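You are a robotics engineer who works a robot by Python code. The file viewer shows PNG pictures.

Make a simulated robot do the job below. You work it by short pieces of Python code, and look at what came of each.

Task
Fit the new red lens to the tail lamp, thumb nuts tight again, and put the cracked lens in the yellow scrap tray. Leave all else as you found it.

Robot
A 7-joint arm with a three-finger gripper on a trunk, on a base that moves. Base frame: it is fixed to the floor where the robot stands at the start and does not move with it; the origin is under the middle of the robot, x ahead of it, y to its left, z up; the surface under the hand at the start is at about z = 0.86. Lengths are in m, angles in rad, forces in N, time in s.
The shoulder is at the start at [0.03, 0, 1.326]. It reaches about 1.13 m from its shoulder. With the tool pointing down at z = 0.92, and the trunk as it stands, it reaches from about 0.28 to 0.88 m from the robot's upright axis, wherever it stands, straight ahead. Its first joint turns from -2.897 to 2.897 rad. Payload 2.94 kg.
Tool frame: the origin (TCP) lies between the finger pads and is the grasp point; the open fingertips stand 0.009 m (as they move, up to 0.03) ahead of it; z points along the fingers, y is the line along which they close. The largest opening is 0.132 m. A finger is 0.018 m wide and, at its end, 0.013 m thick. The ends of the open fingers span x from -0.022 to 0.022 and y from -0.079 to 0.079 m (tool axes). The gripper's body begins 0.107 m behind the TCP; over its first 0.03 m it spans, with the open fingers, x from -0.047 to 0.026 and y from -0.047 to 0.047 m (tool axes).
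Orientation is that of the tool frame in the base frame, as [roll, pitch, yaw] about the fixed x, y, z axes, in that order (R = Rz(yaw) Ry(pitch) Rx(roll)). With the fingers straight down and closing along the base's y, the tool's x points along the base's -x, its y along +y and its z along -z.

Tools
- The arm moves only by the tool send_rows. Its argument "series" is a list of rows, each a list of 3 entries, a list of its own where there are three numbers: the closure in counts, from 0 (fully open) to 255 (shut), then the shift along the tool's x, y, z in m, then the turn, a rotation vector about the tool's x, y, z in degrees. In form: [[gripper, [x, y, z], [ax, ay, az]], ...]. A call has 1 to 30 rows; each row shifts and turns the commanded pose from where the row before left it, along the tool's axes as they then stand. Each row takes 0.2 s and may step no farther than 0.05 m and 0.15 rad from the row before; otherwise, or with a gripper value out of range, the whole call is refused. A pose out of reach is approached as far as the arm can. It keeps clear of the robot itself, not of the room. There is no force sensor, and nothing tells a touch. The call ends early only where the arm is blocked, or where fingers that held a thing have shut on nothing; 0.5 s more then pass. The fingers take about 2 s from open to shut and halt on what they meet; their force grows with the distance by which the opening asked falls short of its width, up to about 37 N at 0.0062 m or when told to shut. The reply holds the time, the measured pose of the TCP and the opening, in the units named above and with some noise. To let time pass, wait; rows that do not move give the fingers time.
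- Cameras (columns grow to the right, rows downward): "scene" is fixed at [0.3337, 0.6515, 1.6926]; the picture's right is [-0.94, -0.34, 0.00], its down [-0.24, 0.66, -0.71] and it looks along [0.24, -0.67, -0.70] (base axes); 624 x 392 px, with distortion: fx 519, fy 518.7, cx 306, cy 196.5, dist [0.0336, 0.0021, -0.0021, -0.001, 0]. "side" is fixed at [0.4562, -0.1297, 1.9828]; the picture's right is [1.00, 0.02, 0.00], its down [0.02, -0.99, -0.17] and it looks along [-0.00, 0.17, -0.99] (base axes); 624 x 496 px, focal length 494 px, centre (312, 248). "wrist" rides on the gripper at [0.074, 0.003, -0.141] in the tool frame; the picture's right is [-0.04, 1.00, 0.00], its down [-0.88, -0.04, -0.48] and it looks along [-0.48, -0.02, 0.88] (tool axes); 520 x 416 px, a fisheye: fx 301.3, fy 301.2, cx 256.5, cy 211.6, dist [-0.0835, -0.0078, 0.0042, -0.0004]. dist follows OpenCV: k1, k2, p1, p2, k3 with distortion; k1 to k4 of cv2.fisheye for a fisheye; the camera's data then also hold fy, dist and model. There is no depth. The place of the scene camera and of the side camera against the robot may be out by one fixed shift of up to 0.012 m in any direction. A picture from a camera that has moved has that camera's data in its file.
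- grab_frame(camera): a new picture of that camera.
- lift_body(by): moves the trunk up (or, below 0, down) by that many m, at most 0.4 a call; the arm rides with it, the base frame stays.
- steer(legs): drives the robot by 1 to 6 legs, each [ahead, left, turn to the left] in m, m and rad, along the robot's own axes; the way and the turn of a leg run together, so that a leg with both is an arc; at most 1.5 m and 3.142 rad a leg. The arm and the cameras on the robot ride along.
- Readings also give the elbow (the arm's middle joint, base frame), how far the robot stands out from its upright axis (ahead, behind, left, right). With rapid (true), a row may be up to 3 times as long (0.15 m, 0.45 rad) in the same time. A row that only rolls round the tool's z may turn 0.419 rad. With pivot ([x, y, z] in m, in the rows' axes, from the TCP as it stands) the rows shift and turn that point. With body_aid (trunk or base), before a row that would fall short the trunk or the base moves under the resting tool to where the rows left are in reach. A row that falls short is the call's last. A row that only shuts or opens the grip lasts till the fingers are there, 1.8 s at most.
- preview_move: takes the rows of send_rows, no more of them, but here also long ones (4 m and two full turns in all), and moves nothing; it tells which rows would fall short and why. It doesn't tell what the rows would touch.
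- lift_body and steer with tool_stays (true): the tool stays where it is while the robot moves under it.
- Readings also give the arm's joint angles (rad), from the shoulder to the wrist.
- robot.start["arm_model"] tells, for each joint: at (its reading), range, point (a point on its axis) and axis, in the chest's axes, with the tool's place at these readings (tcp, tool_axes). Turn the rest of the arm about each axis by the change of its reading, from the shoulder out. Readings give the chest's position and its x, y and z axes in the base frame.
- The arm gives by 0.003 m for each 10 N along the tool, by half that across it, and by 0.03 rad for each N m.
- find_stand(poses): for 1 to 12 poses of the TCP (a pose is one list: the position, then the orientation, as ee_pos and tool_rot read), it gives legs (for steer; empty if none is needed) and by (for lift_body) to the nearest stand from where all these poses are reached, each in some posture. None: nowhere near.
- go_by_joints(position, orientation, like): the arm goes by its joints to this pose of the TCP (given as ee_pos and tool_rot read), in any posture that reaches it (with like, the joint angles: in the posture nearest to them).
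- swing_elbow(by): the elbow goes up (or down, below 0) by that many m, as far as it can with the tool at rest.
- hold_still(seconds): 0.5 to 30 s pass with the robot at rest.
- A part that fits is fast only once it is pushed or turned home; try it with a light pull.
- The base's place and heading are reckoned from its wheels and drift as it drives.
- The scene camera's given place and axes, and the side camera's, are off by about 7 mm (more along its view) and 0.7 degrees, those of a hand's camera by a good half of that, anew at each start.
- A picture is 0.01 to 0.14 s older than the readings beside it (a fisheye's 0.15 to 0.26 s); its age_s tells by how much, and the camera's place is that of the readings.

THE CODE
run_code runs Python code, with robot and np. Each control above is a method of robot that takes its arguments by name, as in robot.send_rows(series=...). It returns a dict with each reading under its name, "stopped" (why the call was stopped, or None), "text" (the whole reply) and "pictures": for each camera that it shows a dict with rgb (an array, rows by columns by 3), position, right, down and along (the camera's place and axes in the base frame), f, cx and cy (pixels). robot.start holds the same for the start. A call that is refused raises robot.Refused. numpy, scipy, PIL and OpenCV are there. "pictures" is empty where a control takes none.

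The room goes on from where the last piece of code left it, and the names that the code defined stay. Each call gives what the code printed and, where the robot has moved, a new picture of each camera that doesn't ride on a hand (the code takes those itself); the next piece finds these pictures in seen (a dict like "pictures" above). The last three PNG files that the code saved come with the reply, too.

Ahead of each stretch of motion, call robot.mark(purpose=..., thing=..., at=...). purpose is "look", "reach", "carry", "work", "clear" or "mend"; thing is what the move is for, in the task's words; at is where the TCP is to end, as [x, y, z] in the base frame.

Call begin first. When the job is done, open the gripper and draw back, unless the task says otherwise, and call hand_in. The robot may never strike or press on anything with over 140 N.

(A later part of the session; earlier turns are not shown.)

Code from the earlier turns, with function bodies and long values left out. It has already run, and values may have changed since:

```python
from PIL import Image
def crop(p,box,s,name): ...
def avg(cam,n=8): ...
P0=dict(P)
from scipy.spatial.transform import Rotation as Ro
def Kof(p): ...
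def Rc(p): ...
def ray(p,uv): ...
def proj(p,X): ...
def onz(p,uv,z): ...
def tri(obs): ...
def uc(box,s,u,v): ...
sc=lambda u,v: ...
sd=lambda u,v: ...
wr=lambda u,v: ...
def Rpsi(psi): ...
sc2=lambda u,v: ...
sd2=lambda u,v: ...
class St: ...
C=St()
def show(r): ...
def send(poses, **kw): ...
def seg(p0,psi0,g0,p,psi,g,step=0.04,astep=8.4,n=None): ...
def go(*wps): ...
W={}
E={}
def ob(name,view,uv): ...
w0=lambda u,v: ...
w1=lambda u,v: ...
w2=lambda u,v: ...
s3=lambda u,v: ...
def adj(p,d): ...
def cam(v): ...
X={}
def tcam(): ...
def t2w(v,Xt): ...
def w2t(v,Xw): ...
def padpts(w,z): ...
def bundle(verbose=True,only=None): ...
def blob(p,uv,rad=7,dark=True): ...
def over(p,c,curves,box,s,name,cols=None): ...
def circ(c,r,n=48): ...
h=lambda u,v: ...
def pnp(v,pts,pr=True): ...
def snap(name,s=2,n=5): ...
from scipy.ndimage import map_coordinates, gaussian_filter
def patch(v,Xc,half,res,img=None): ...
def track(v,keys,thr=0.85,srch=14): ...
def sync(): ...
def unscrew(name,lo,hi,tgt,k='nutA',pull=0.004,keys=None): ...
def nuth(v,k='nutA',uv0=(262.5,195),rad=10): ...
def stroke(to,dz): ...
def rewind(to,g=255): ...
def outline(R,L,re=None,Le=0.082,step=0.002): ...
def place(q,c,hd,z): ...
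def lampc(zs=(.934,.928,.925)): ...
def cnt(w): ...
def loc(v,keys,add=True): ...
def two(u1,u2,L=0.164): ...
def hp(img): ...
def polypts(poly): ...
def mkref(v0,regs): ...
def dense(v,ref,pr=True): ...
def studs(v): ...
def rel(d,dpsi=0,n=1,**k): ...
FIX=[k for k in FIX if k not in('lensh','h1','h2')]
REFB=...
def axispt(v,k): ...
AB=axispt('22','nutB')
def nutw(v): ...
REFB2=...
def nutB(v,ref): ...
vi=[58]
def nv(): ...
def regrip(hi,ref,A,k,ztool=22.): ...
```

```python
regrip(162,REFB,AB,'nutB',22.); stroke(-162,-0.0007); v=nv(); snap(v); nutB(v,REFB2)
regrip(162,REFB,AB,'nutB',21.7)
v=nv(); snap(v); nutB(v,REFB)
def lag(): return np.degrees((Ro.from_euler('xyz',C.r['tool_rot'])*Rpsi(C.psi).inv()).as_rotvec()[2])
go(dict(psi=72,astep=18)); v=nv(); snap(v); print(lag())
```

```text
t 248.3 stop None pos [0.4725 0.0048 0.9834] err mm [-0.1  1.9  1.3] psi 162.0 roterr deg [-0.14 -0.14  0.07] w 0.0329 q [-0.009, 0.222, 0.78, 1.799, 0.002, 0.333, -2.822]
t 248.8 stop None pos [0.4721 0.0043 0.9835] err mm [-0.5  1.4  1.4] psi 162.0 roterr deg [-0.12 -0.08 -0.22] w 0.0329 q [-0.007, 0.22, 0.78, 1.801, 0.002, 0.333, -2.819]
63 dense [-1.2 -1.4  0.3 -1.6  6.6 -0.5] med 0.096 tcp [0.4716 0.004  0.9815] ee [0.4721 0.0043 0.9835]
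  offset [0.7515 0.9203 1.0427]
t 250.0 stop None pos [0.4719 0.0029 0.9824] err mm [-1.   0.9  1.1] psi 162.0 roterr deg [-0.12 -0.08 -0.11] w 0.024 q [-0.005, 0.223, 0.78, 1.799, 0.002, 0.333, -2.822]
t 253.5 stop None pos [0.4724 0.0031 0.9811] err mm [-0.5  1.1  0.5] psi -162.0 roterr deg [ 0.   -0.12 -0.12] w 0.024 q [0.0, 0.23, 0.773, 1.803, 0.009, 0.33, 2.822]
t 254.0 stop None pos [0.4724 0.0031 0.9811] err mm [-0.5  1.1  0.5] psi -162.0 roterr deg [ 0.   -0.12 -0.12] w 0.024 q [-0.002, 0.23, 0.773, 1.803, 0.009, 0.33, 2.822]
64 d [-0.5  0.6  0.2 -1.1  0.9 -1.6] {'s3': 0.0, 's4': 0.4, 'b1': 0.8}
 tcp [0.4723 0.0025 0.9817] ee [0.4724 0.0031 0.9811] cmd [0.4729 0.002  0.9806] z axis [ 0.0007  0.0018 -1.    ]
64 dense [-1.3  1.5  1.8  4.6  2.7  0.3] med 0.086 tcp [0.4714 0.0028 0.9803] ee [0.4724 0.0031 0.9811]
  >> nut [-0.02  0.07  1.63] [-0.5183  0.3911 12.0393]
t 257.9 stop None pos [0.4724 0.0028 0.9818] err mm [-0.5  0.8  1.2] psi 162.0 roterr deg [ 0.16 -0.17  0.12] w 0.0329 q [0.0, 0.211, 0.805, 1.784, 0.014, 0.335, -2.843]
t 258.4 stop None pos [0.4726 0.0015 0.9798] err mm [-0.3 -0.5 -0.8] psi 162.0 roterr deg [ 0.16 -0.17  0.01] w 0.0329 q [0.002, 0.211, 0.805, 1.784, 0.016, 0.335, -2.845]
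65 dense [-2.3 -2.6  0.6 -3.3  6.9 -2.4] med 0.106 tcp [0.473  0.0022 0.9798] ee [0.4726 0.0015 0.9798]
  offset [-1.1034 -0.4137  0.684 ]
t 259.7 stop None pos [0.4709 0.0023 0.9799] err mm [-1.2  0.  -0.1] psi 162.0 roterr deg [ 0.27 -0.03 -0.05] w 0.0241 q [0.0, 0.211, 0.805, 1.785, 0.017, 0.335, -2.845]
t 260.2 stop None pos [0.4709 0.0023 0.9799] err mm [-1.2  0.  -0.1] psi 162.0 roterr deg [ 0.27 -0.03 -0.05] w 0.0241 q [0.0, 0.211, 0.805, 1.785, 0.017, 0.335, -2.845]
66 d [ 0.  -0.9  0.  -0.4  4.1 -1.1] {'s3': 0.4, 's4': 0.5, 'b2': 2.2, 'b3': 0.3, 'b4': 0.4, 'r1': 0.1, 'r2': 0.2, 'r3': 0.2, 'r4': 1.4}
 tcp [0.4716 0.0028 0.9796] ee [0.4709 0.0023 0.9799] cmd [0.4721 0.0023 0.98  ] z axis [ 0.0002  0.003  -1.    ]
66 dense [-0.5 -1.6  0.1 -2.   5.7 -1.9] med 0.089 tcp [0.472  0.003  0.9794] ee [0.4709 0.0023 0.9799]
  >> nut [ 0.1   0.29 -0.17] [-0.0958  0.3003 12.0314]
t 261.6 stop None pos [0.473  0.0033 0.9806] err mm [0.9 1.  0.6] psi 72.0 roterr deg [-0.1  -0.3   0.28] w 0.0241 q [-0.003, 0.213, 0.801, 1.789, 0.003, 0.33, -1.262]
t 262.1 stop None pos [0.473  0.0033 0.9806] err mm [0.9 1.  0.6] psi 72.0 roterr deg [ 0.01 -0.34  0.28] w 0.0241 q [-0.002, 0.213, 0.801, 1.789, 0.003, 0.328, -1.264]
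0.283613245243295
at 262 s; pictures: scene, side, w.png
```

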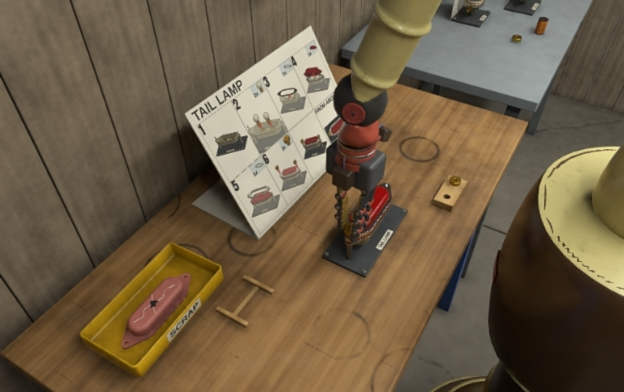

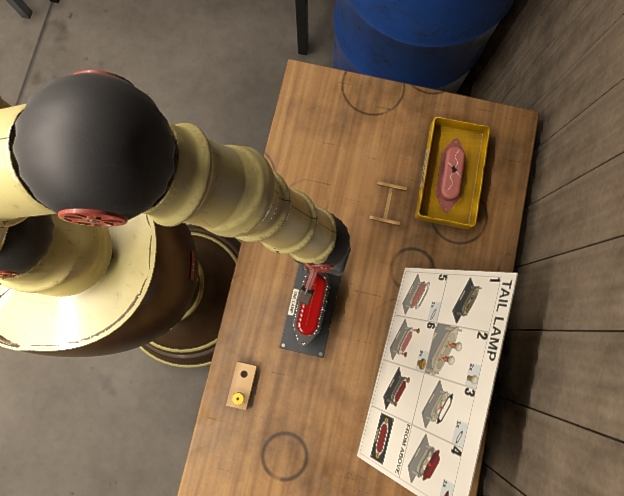

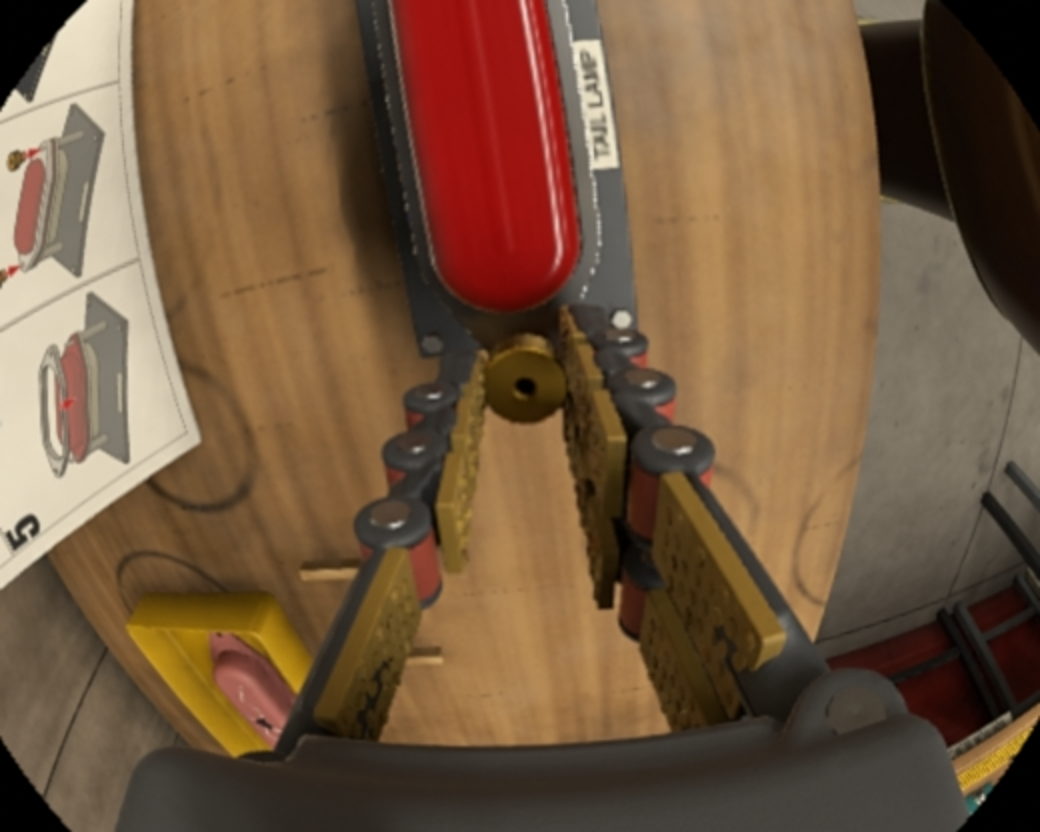

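```python
def snug(nmax,step=20):
    ims=[];l0=lag()
    for i in range(nmax):
        go(dict(psi=C.psi-step,n=2)); v=nv(); snap(v); print('   lag',round(lag(),2),C.r['width'],blob(W[v],(262.5,194),8))
        ims.append(np.array(Image.fromarray(W[v]['rgb']).crop((212,145,317,225)).resize((420,320),Image.BICUBIC)))
        if lag()>0.9: break
    while len(ims)%3: ims.append(ims[0]*0)
    Image.fromarray(np.vstack([np.hstack(ims[i:i+3]) for i in range(0,len(ims),3)])).save('a.png')
snug(6)
```

```text
t 262.9 stop None pos [0.4731 0.0031 0.9806] err mm [1.  0.8 0.6] psi 52.0 roterr deg [ 0.04 -0.22  0.  ] w 0.0241 q [-0.005, 0.213, 0.799, 1.789, 0.003, 0.328, -0.908]
t 263.4 stop None pos [0.4731 0.0031 0.9806] err mm [1.  0.8 0.6] psi 52.0 roterr deg [ 0.04 -0.22  0.  ] w 0.0241 q [-0.005, 0.213, 0.799, 1.789, 0.003, 0.328, -0.906]
   lag 0.0 0.0241 [262.4455 192.3923]
t 264.2 stop None pos [0.4731 0.0028 0.9805] err mm [1.  0.5 0.5] psi 32.0 roterr deg [ 0.06 -0.37  0.  ] w 0.0241 q [-0.005, 0.213, 0.799, 1.791, 0.003, 0.326, -0.56]
t 264.7 stop None pos [0.4731 0.0028 0.9805] err mm [1.  0.5 0.5] psi 32.0 roterr deg [ 0.06 -0.37  0.  ] w 0.0241 q [-0.005, 0.213, 0.799, 1.791, 0.003, 0.326, -0.559]
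   lag 0.0 0.0241 [262.2311 192.3681]
t 265.5 stop None pos [0.4725 0.0027 0.9816] err mm [0.4 0.4 1.6] psi 12.0 roterr deg [-0.08 -0.6   0.18] w 0.0241 q [-0.005, 0.213, 0.799, 1.794, -0.002, 0.323, -0.206]
t 266.0 stop None pos [0.4725 0.0027 0.9816] err mm [0.4 0.4 1.6] psi 12.0 roterr deg [-0.08 -0.6   0.07] w 0.0241 q [-0.007, 0.213, 0.799, 1.794, -0.002, 0.323, -0.204]
   lag 0.07 0.0241 [262.3156 192.4789]
t 266.8 stop None pos [0.4721 0.0025 0.9816] err mm [0.  0.2 1.6] psi -8.0 roterr deg [ 0.08 -0.47  0.17] w 0.0238 q [-0.003, 0.215, 0.796, 1.796, 0.007, 0.323, 0.133]
t 267.5 stop None pos [0.4721 0.0025 0.9816] err mm [0.  0.2 1.6] psi -8.0 roterr deg [ 0.15 -0.43 -0.05] w 0.0238 q [-0.003, 0.215, 0.796, 1.796, 0.007, 0.323, 0.134]
   lag -0.05 0.0238 [262.1719 192.8524]
t 268.4 stop None pos [0.4721 0.0015 0.9801] err mm [ 0.  -0.8  0.1] psi -28.0 roterr deg [ 0.2  -0.43  0.29] w 0.0238 q [-0.002, 0.215, 0.794, 1.799, 0.007, 0.319, 0.482]
t 269.0 stop None pos [0.4721 0.0015 0.9801] err mm [ 0.  -0.8  0.1] psi -28.0 roterr deg [ 0.2  -0.43  0.18] w 0.0238 q [-0.003, 0.215, 0.794, 1.798, 0.003, 0.319, 0.487]
   lag 0.18 0.0238 [262.561  193.6195]
t 270.3 stop None pos [0.4718 0.0018 0.9801] err mm [-0.3 -0.5  0.1] psi -48.0 roterr deg [ 0.09 -0.27  0.35] w 0.0238 q [-0.003, 0.218, 0.791, 1.798, 0.005, 0.325, 0.831]
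t 271.0 stop None pos [0.472  0.002  0.9802] err mm [-0.1 -0.3  0.2] psi -48.0 roterr deg [-0.3   0.08  0.07] w 0.0238 q [-0.007, 0.222, 0.789, 1.796, -0.014, 0.333, 0.859]
   lag 0.07 0.0238 [262.0152 193.8775]
at 272 s; pictures: scene, side, w.png, a.png
```

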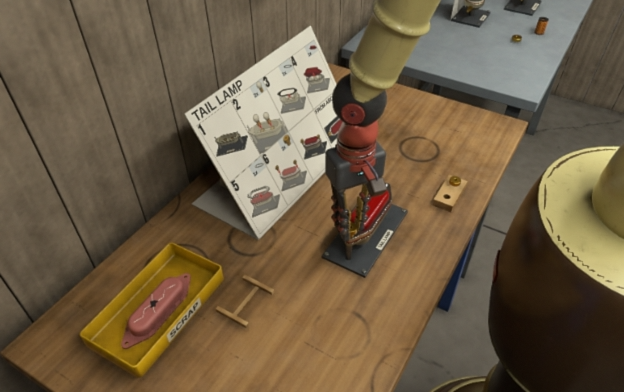

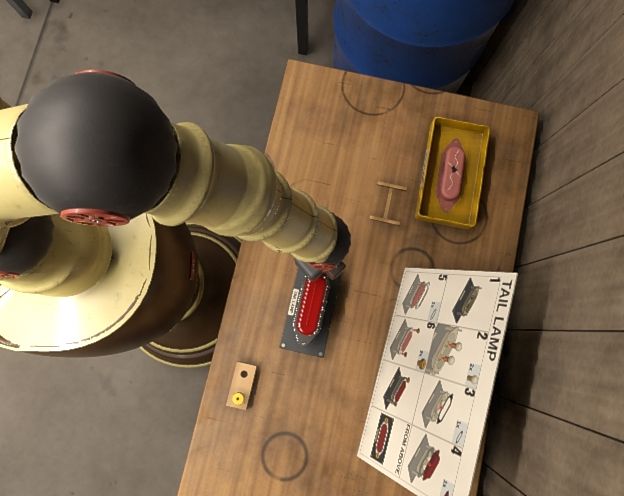

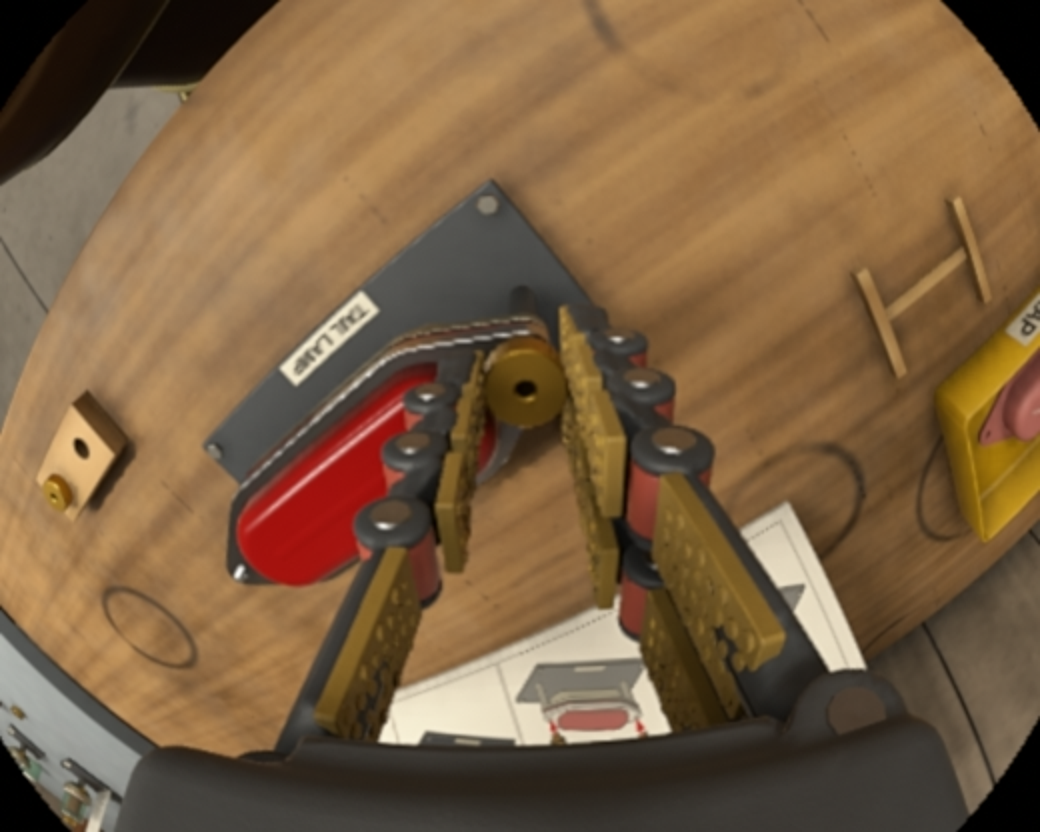

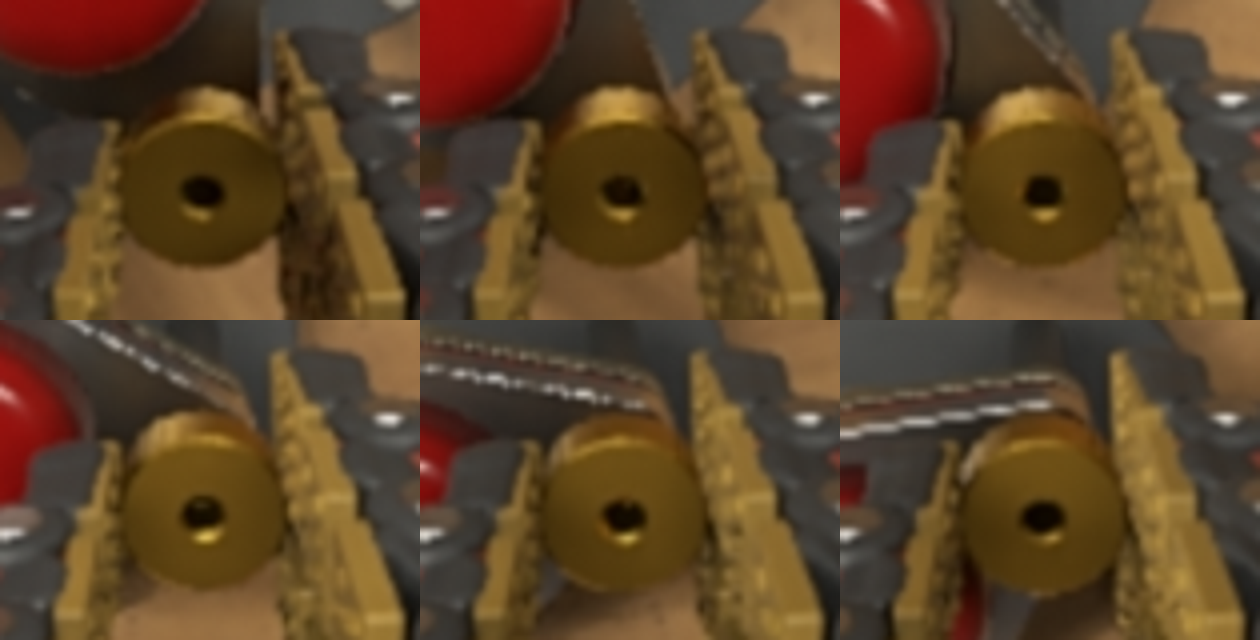

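```python
def knurl(v,a0=135,a1=225):
    im=W[v]['rgb'].astype(float); g=im[...,2]/(im.sum(2)+10); t=tcam()
    A=np.radians(np.arange(a0,a1,1.)); c=onz(t,blob(W[v],(262.5,194),8),.022); rr=np.arange(.0100,.0145,.0001)
    Q=c+np.stack([rr[None]*np.cos(A)[:,None],rr[None]*np.sin(A)[:,None],0*rr[None]*A[:,None]],-1)
    uv=proj(t,Q.reshape(-1,3)); S=np.stack([map_coordinates(im[...,k],[uv[:,1],uv[:,0]],order=3) for k in range(3)],-1).reshape(len(A),len(rr),3)
    i0=S[:,:6].mean(1,keepdims=True); i1=S[:,-6:].mean(1,keepdims=True)
    i0=gaussian_filter(i0,(8,0,0)); i1=gaussian_filter(i1,(8,0,0))
    fr=((S-i1)*(i0-i1)).sum(2)/((i0-i1)**2).sum(2); e=fr.sum(1)*.1
    e-=np.polyval(np.polyfit(A-np.pi,e,3),A-np.pi)
    return A,e,S
Ns=np.arange(16,50)
for v in ['54','55','56','66']+[str(i) for i in range(67,vi[0]+1)]:
    A,e,S=knurl(v); F_=np.array([(e*np.hanning(len(e))*np.exp(-1j*n*(A-np.pi))).mean()*4 for n in Ns]); n=abs(F_).argmax()
    print(v,W[v]['psi'],Ns[n],abs(F_[n]).round(3),np.degrees(np.angle(F_[n])).round(0),'| at30',abs(F_[14]).round(3),np.degrees(np.angle(F_[14])).round(0))
```

```text
54 162.0 25 0.133 34.0 | at30 0.027 13.0
55 162.0 25 0.124 34.0 | at30 0.027 17.0
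56 162.0 23 0.179 -36.0 | at30 0.056 -56.0
66 162.0 26 0.108 162.0 | at30 0.074 115.0
67 72.0 24 0.07 175.0 | at30 0.015 81.0
68 52.0 25 0.078 -168.0 | at30 0.046 118.0
69 32.0 18 0.093 26.0 | at30 0.034 108.0
70 12.0 16 0.111 114.0 | at30 0.03 76.0
71 -8.0 24 0.113 -105.0 | at30 0.016 142.0
72 -28.0 16 0.265 15.0 | at30 0.042 33.0
73 -48.0 16 0.239 -15.0 | at30 0.107 163.0
at 272 s; pictures: none, as the robot has not moved
```

```python
def kph(v,a0,a1):
    A,e,S=knurl(v,a0,a1); f=(e*np.hanning(len(e))*np.exp(-24j*(A-np.pi))).mean()*4; return float(abs(f).round(3)),float(np.degrees(np.angle(f)).round(0))
for v in ['66']+[str(i) for i in range(67,vi[0]+1)]: print(v,W[v]['psi'],kph(v,125,185),kph(v,135,205),kph(v,175,235))
ims=[]
for v in [str(i) for i in range(68,74)]:
    a=np.array(Image.fromarray(W[v]['rgb']).crop((238,165,288,220)).resize((450,495),Image.BICUBIC)).astype(float); ims.append(np.clip((a-20)*1.7,0,255).astype(np.uint8))
Image.fromarray(np.vstack([np.hstack(ims[:3]),np.hstack(ims[3:])])).save('a.png')
```

```text
66 162.0 (0.062, 153.0) (0.055, 141.0) (0.225, -160.0)
67 72.0 (0.128, 170.0) (0.049, 165.0) (0.125, 172.0)
68 52.0 (0.14, 166.0) (0.039, 174.0) (0.136, -146.0)
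69 32.0 (0.2, 169.0) (0.078, 147.0) (0.128, -121.0)
70 12.0 (0.084, -171.0) (0.041, -121.0) (0.213, -92.0)
71 -8.0 (0.084, -112.0) (0.095, -98.0) (0.11, -111.0)
72 -28.0 (0.106, 15.0) (0.134, -2.0) (0.122, -103.0)
73 -48.0 (0.201, 131.0) (0.132, 108.0) (0.184, 161.0)
at 272 s; pictures: a.png
```

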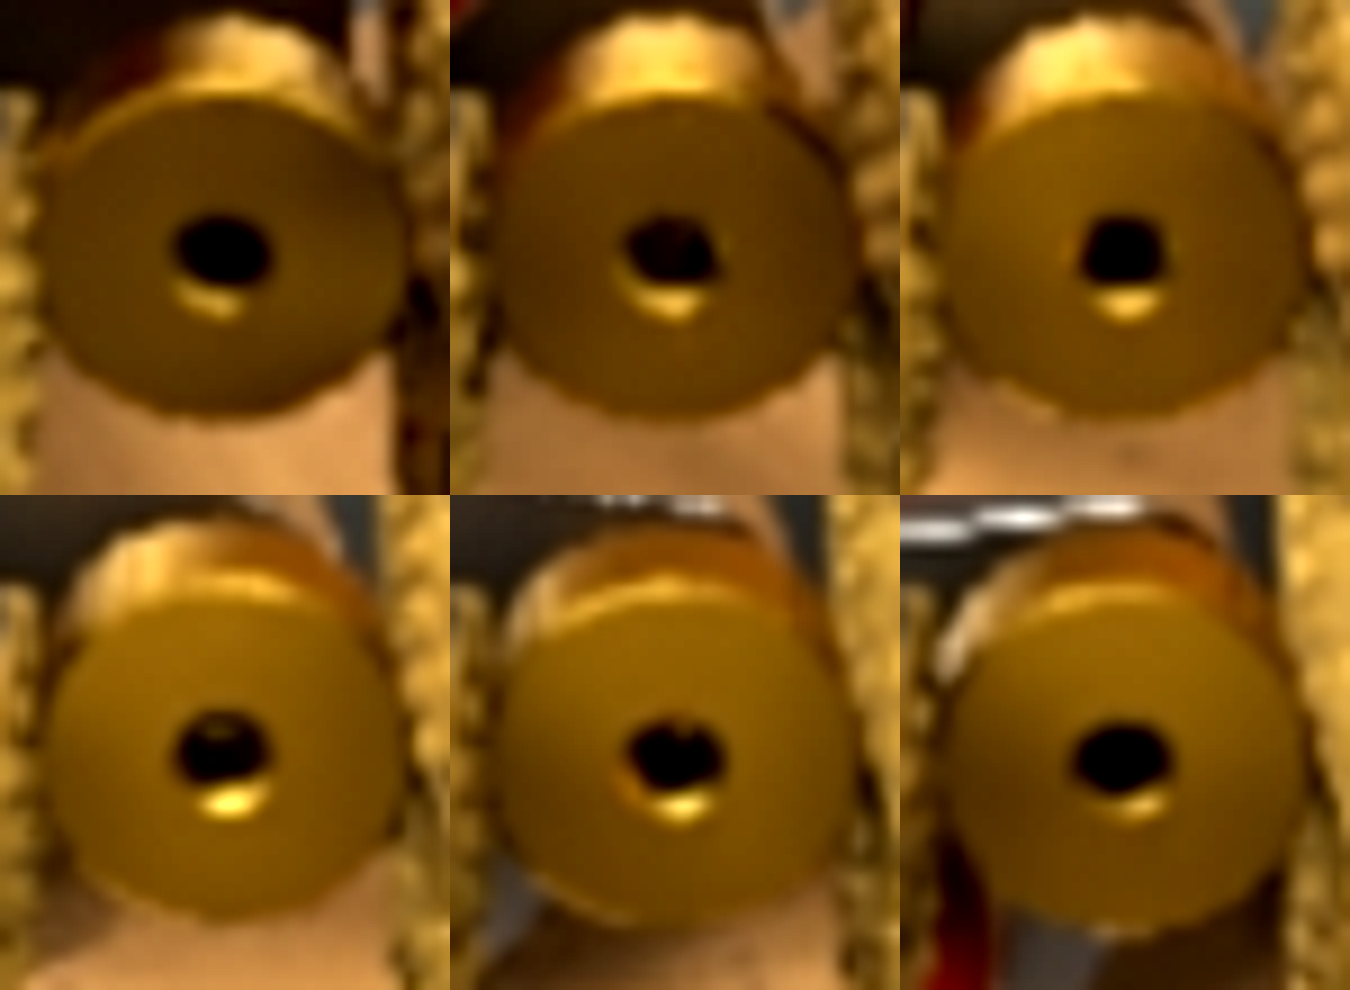

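```python
robot.mark(purpose='clear',thing='far thumb nut',at=[0.472,0.002,1.002])
go(dict(g=186,n=1),dict(p=C.p+[0,0,0.022],psi=-40,n=1)); sync()
robot.mark(purpose='reach',thing='near thumb nut',at=[0.2998,-0.276,0.910])
go(dict(p=[0.38,-0.15,1.005],psi=18),dict(p=[0.308,-0.262,0.96],psi=62),dict(p=[0.2990,-0.2755,0.930],psi=78))
v=nv(); snap(v); loc(v,FIX); u=blob(W[v],proj(cam(v),X['pA']),8); print(u,w2t(v,X['pA']),w2t(v,onz(cam(v),u,.888)))
E['B']={'scene':avg('scene',10)}
ims=[np.array(Image.fromarray(q['rgb']).crop((328,210,373,255)).resize((630,630),Image.BICUBIC)) for q in [P0['scene'],E['B']['scene']]]
Image.fromarray(np.hstack(ims)).save('b.png')
```

```text
t 274.2 stop None pos [0.4715 0.0032 1.0018] err mm [-0.6  0.9 -0.2] psi -40.0 roterr deg [-0.08 -0.15  0.26] w 0.0356 q [-0.005, 0.182, 0.77, 1.819, 0.002, 0.365, 0.696]
t 278.7 stop None pos [ 0.2986 -0.2749  0.9315] err mm [-0.4  0.6  1.5] psi 78.0 roterr deg [ 0.19  0.05 -0.04] w 0.0356 q [0.805, 0.22, 0.911, 1.836, 0.024, 0.175, -2.189]
t 279.2 stop None pos [ 0.2987 -0.2753  0.9315] err mm [-0.3  0.2  1.5] psi 78.0 roterr deg [ 0.3   0.03 -0.04] w 0.0356 q [0.805, 0.22, 0.911, 1.836, 0.026, 0.175, -2.192]
74 d [-0.8 -1.3 -1.2  0.  -0.7 -1.4] {'s4': 0.5, 'b1': 0.1, 'b3': 0.3, 'b4': 0.7}
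 tcp [ 0.2982 -0.2772  0.9327] ee [ 0.2987 -0.2753  0.9315] cmd [ 0.299  -0.2755  0.93  ] z axis [ 0.0015  0.0044 -1.    ]
[259.4756 180.7449] [-0.0012 -0.0014  0.0447] [-0.0014 -0.0011  0.0447]
at 279 s; pictures: scene, side, w.png, b.png
```

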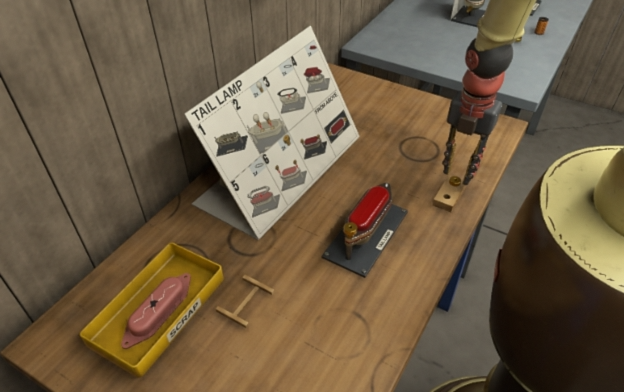

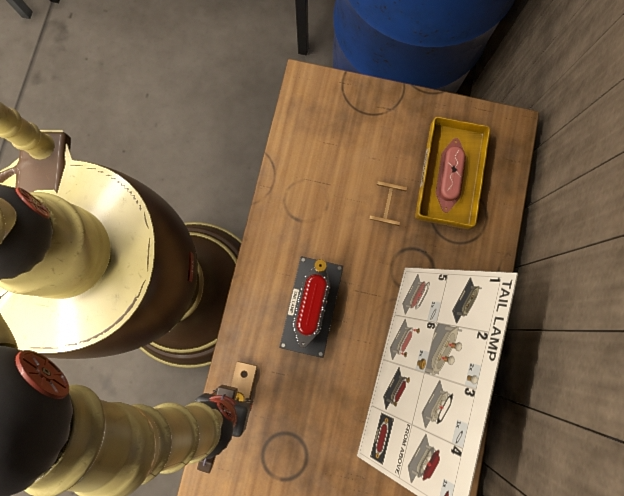

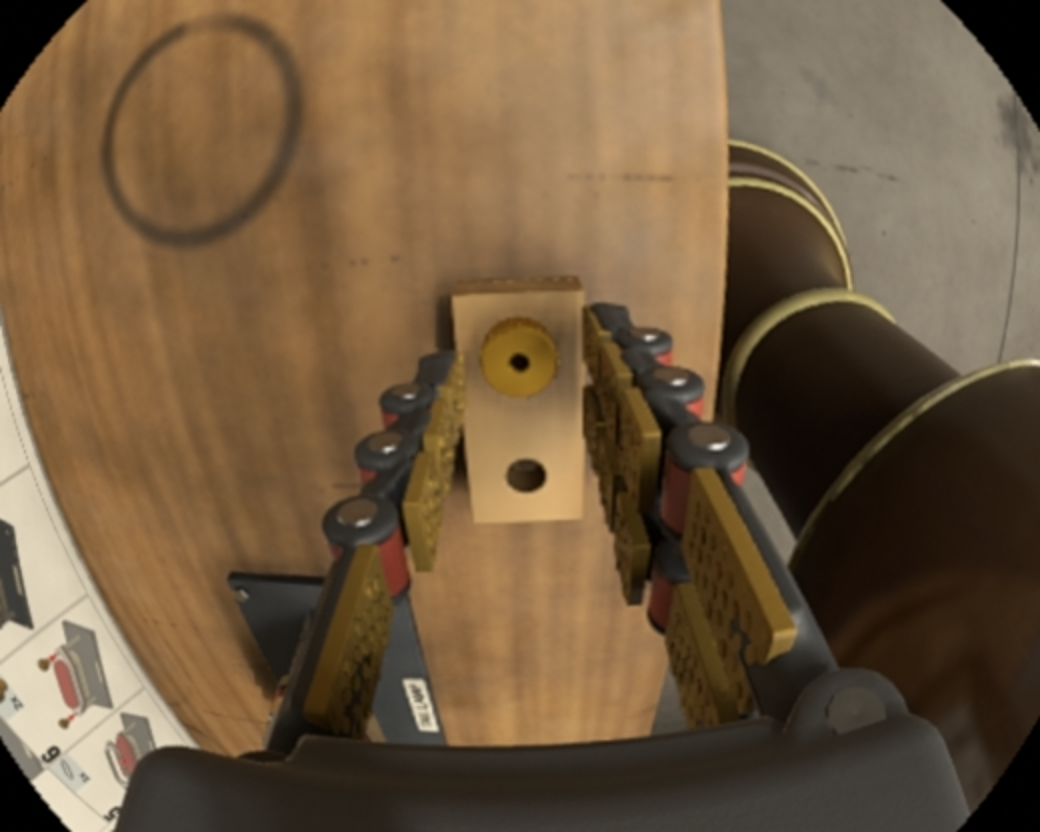

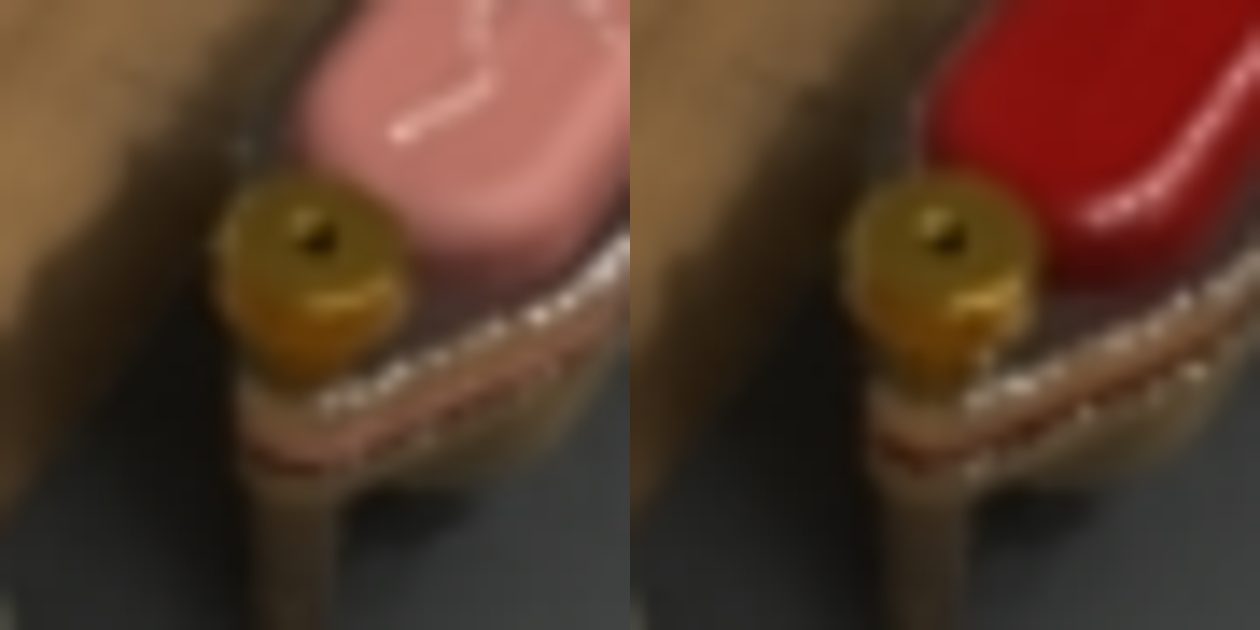

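```python
go(rel([-1.2,-1.4,12],0,2),rel([-1.2,-1.4,22],0,2,g=192))
v=nv(); snap(v); loc(v,FIX); u=blob(W[v],proj(cam(v),X['pA']),8); e=w2t(v,onz(cam(v),u,.888))*1e3-[-0.2,0.3,22.8]; print(u,e)
assert np.abs(e).max()<4
e=np.where(np.abs(e)>0.6,e*0.8,0)
go(rel(e),dict(g=255,n=1)) if np.any(e) else go(dict(g=255,n=1))
v=nv(); snap(v); loc(v,FIX); print(w2t(v,X['pA']),blob(W[v],(262.5,194),8))
assert 0.022<C.r['width']<0.026
robot.mark(purpose='carry',thing='near thumb nut',at=[0.4375,-0.1575,0.984])
sync()
go(dict(p=C.p+[0,0,0.020],n=3),dict(p=[0.33,-0.25,0.98],psi=102),dict(p=[0.42,-0.172,1.008],psi=130),dict(p=[0.4375,-0.1572,1.002],psi=138,n=2),dict(p=[0.4375,-0.1572,0.992],psi=142,n=2))
REFA=mkref('10',[([(320,10),(760,10),(740,130),(830,220),(1000,230),(980,340),(880,290),(700,370),(600,290),(515,155),(160,380),(190,470),(120,540),(130,690),(70,620),(70,420),(60,240)],.858),([(515,160),(580,285),(390,285),(215,440),(165,385)],.864),([(290,5),(40,225),(10,205),(10,110),(100,10)],'sheet'),([(740,405),(885,330),(900,390),(765,460)],.878)])
REFA2=mkref('4',[([(130,20),(770,20),(920,100),(1000,80),(1020,190),(820,200),(800,330),(700,340),(600,280),(600,175),(135,170),(130,270),(30,300),(20,130)],.858),([(140,175),(595,180),(585,290),(440,235),(145,245)],.864),([(780,5),(940,5),(980,45),(938,90)],'sheet'),([(30,420),(330,450),(330,550),(30,490)],.858)])
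AA=axispt('10','nutA')
def nutA(v,ref):
    loc(v,FIX,False); dense(v,ref); print('  >> nut',np.round((axispt(v,'nutA')-X['nutA'])*1e3,2),nutw(v),'axis in tool',np.round(w2t(v,AA)*1e3,2))
print('tight ref',np.round((axispt('4','nutA')-X['nutA'])*1e3,2),'AA',AA-X['nutA'])
v=nv(); snap(v); nutA(v,REFA)
```

```text
t 280.8 stop None pos [ 0.2993 -0.274   0.9095] err mm [-1.3  0.6  1.5] psi 78.0 roterr deg [ 0.16  0.18 -0.22] w 0.0243 q [0.798, 0.276, 0.927, 1.798, 0.016, 0.143, -2.171]
t 281.4 stop None pos [ 0.3011 -0.275   0.9091] err mm [ 0.5 -0.4  1.1] psi 78.0 roterr deg [ 0.24  0.04 -0.22] w 0.0327 q [0.799, 0.276, 0.929, 1.796, 0.033, 0.143, -2.19]
75 d [-0.5 -0.7 -0.7  0.3 -0.2 -3.4] {'s4': 0.4, 'b1': 0.5, 'b3': 6.5, 'b4': 0.8}
 tcp [ 0.301  -0.2762  0.91  ] ee [ 0.3011 -0.275   0.9091] cmd [ 0.3006 -0.2746  0.908 ] z axis [ 0.0019  0.0033 -1.    ]
[266.8979 192.5838] [ 0.6587  2.7469 -0.8337]
t 282.7 stop None pos [ 0.2988 -0.2751  0.9096] err mm [ 0.4 -0.4  0.9] psi 78.0 roterr deg [ 0.3   0.03 -0.1 ] w 0.0239 q [0.805, 0.272, 0.93, 1.799, 0.038, 0.141, -2.201]
t 283.2 stop None pos [ 0.2988 -0.2751  0.9096] err mm [ 0.4 -0.4  0.9] psi 78.0 roterr deg [ 0.3   0.03 -0.1 ] w 0.0239 q [0.805, 0.272, 0.93, 1.799, 0.038, 0.141, -2.201]
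76 d [-0.7 -1.8 -0.7  0.5 -0.4 -2.6] {'s4': 0.4, 'b1': 0.3, 'b3': 0.7, 'b4': 0.7}
 tcp [ 0.2987 -0.2764  0.9097] ee [ 0.2988 -0.2751  0.9096] cmd [ 0.2984 -0.2747  0.9087] z axis [ 0.0026  0.0047 -1.    ]
[-0.0005 -0.0011  0.0217] [263.4781 193.3305]
t 287.1 stop None pos [ 0.4371 -0.1594  0.9909] err mm [-0.4 -2.2 -1.1] psi 142.0 roterr deg [ 0.55 -0.28  0.01] w 0.0239 q [0.38, 0.178, 0.808, 1.799, 0.031, 0.349, -2.889]
tight ref [-0.01 -0.13  0.21] AA [-0.     -0.      0.0035]
t 287.6 stop None pos [ 0.4372 -0.1594  0.9909] err mm [-0.3 -2.2 -1.1] psi 142.0 roterr deg [ 0.46 -0.21  0.01] w 0.0239 q [0.379, 0.178, 0.808, 1.799, 0.03, 0.349, -2.887]
77 d [-0.2 -0.6  0.5  0.9  5.  -0.8] {'s3': 0.5, 's4': 0.6, 'b1': 0.8, 'b2': 0.3, 'b3': 0.5, 'b4': 0.1, 'r2': 0.4, 'r3': 0.1}
 tcp [ 0.4372 -0.1586  0.9904] ee [ 0.4372 -0.1594  0.9909] cmd [ 0.4375 -0.1572  0.992 ] z axis [ 0.0051  0.0045 -1.    ]
77 dense [-0.4 -0.5  0.4  0.6  5.3 -1.3] med 0.125 tcp [ 0.4372 -0.1585  0.9906] ee [ 0.4372 -0.1594  0.9909]
  >> nut [-0.69 -0.86 11.94] [-1.2304  0.3772 12.0799] axis in tool [-0.35 -0.4  28.86]
at 288 s; pictures: scene, side, w.png
```

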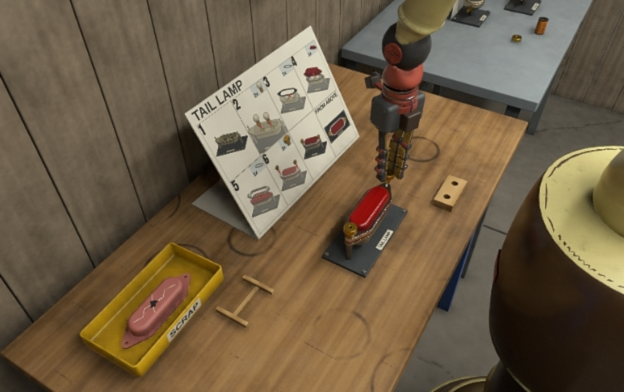

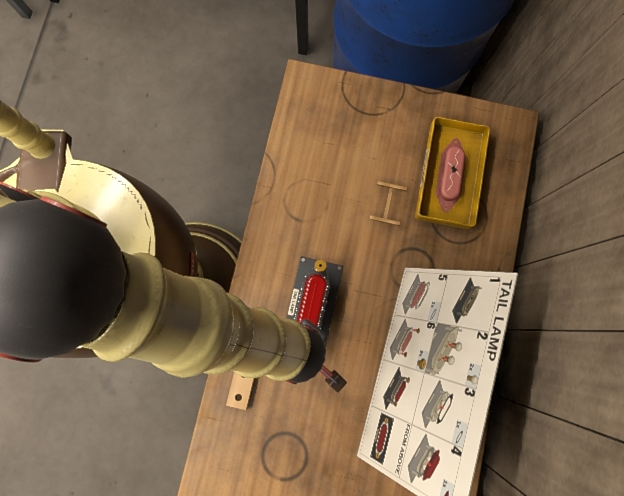

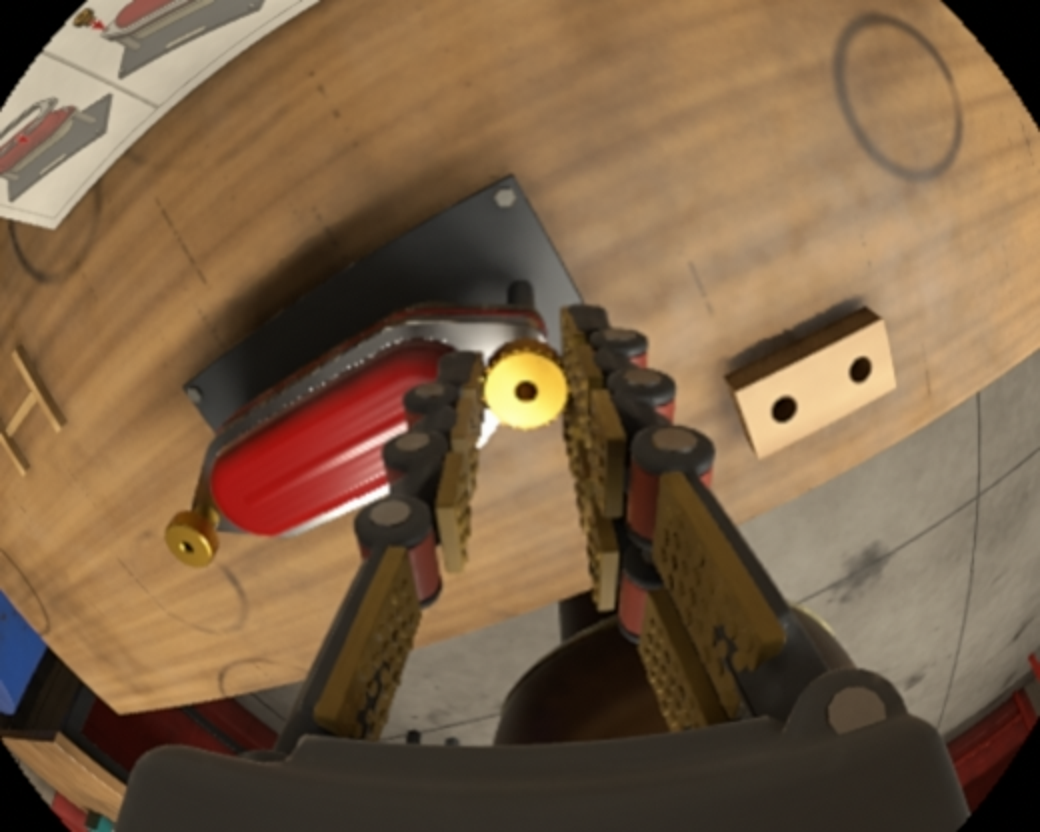

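```python
go(rel([0,-0.9,4.5],0,3))
v=nv(); snap(v); nutA(v,REFA); print(np.round(w2t(v,AA-[0,0,.024])*1e3,2))
```

```text
t 288.4 stop None pos [ 0.438  -0.1578  0.9869] err mm [-0.1 -1.3 -0.6] psi 142.0 roterr deg [ 0.46 -0.21  0.01] w 0.0239 q [0.377, 0.187, 0.812, 1.794, 0.03, 0.342, -2.885]
t 288.9 stop None pos [ 0.4381 -0.1577  0.9853] err mm [ 0.  -1.2 -2.2] psi 142.0 roterr deg [ 0.46 -0.21  0.01] w 0.0239 q [0.377, 0.187, 0.813, 1.794, 0.031, 0.34, -2.885]
78 d [-0.5  1.   0.   0.3  4.3 -0.4] {'s3': 0.3, 's4': 0.5, 'b1': 0.8, 'b2': 0.3, 'b3': 0.6, 'b4': 0.1, 'r2': 0.1, 'r3': 0.2}
 tcp [ 0.438  -0.1576  0.9863] ee [ 0.4381 -0.1577  0.9853] cmd [ 0.4381 -0.1565  0.9875] z axis [ 0.0048  0.005  -1.    ]
78 dense [-0.5  1.3 -0.2  0.8  4.4 -1.3] med 0.117 tcp [ 0.4379 -0.1576  0.9867] ee [ 0.4381 -0.1577  0.9853]
  >> nut [0.01 0.01 8.09] [-1.2121  0.3928 12.086 ] axis in tool [-0.3   0.7  24.89]
[-0.33  0.88 48.89]
at 289 s; pictures: scene, side, w.png
```

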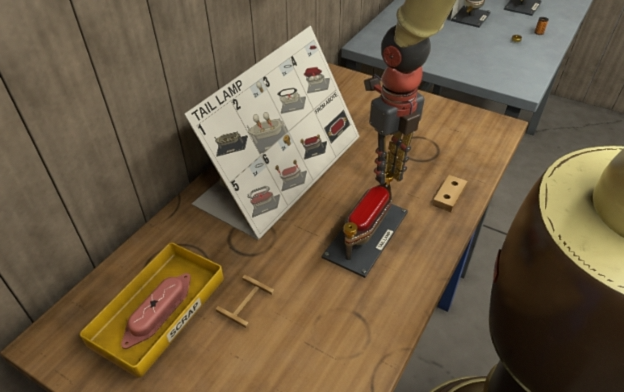

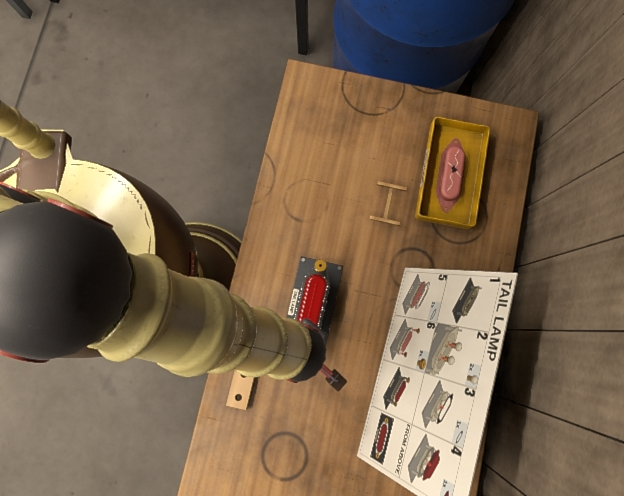

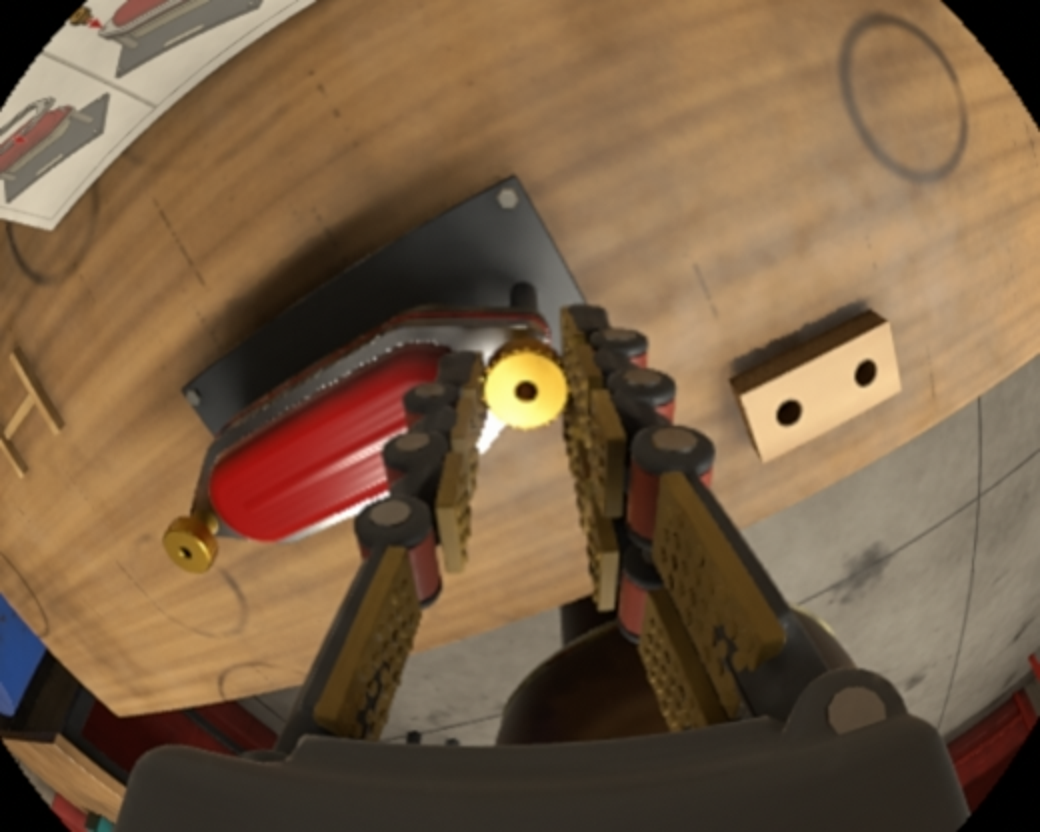

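```python
go(rel([0,0.2,5.3],0,3))
v=nv(); snap(v); nutA(v,REFA); d=(axispt(v,'nutA')-X['nutA'])*1e3
assert np.linalg.norm(d[:2])<0.6 and 3.0<d[2]<4.9, d
robot.mark(purpose='work',thing='near thumb nut',at=[0.4375,-0.1575,0.980])
go(dict(psi=100,astep=14),dict(psi=-16,astep=23.9),dict(p=C.p+[0,0,-0.0006],psi=-24,n=1),dict(psi=-184,astep=23.9))
v=nv(); snap(v); nutA(v,REFA2)
go(rel([0,0,-4],0,2))
v=nv(); snap(v); nutA(v,REFA2)
```

```text
t 289.7 stop None pos [ 0.4373 -0.1573  0.9828] err mm [-0.6 -0.7  0.6] psi 142.0 roterr deg [ 0.46 -0.21  0.01] w 0.0239 q [0.375, 0.194, 0.815, 1.791, 0.028, 0.335, -2.882]
t 290.2 stop None pos [ 0.4373 -0.1573  0.9828] err mm [-0.6 -0.7  0.6] psi 142.0 roterr deg [ 0.46 -0.21  0.01] w 0.0239 q [0.375, 0.194, 0.815, 1.789, 0.028, 0.337, -2.88]
79 d [-1.  -0.  -0.1  0.7  3.1 -1.4] {'s3': 0.3, 's4': 0.4, 'b1': 0.8, 'b2': 0.3, 'b3': 0.6, 'b4': 0.2, 'r2': 0.2, 'r3': 0.2}
 tcp [ 0.4377 -0.1576  0.9827] ee [ 0.4373 -0.1573  0.9828] cmd [ 0.4379 -0.1566  0.9822] z axis [ 0.0043  0.0039 -1.    ]
79 dense [-1.  -0.1 -0.3  0.2  3.  -1.7] med 0.11 tcp [ 0.4378 -0.1576  0.9829] ee [ 0.4373 -0.1573  0.9828]
  >> nut [-0.02 -0.02  3.9 ] [-0.9207  0.3653 12.0196] axis in tool [-0.25  0.55 21.15]
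t 293.9 stop None pos [ 0.4369 -0.1568  0.9825] err mm [-1.  -0.2  0.9] psi -184.0 roterr deg [ 0.03 -0.12  0.16] w 0.0239 q [0.372, 0.22, 0.777, 1.815, 0.01, 0.325, 2.827]
t 294.4 stop None pos [ 0.4369 -0.1568  0.9825] err mm [-1.  -0.2  0.9] psi -184.0 roterr deg [ 0.03 -0.12  0.1 ] w 0.0239 q [0.372, 0.22, 0.777, 1.815, 0.01, 0.325, 2.827]
80 d [-0.1 -0.8 -0.5 -1.9  3.2 -2.9] {'s3': 0.7, 's4': 0.3, 'b1': 1.4, 'b2': 1.1, 'sh2': 0.5, 'r2': 0.2}
 tcp [ 0.4376 -0.1574  0.982 ] ee [ 0.4369 -0.1568  0.9825] cmd [ 0.4379 -0.1566  0.9816] z axis [-0.0001  0.0008 -1.    ]
80 dense [ 0.3 -0.3 -0.4  1.5  0.9 -3.4] med 0.106 tcp [ 0.4376 -0.1575  0.9818] ee [ 0.4369 -0.1568  0.9825]
  >> nut [-0.   -0.05  2.66] [-0.9871  0.4404 12.1234] axis in tool [-0.3   0.45 20.08]
t 294.9 stop None pos [ 0.4369 -0.1569  0.9825] err mm [-1.  -0.3 -3.1] psi -184.0 roterr deg [ 0.08 -0.12  0.1 ] w 0.0237 q [0.374, 0.216, 0.778, 1.817, 0.016, 0.325, 2.822]
t 295.4 stop None pos [ 0.4369 -0.1569  0.9825] err mm [-1.  -0.3 -3.1] psi -184.0 roterr deg [ 0.08 -0.12  0.1 ] w 0.0237 q [0.375, 0.216, 0.778, 1.819, 0.017, 0.323, 2.819]
81 d [-0.3 -0.8 -0.5 -1.9  3.4 -2.6] {'s3': 0.7, 's4': 0.3, 'b1': 1.4, 'b2': 1.0, 'sh2': 0.5, 'r2': 0.1}
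 tcp [ 0.4376 -0.1574  0.982 ] ee [ 0.4369 -0.1569  0.9825] cmd [ 0.4379 -0.1566  0.9856] z axis [-0.0005  0.0019 -1.    ]
81 dense [ 0.3 -0.2 -0.3  1.7  0.7 -3.4] med 0.109 tcp [ 0.4376 -0.1575  0.9819] ee [ 0.4369 -0.1569  0.9825]
  >> nut [-0.01 -0.11  2.72] [-0.9922  0.4118 12.1165] axis in tool [-0.28  0.39 20.11]
at 295 s; pictures: scene, side, w.png
```

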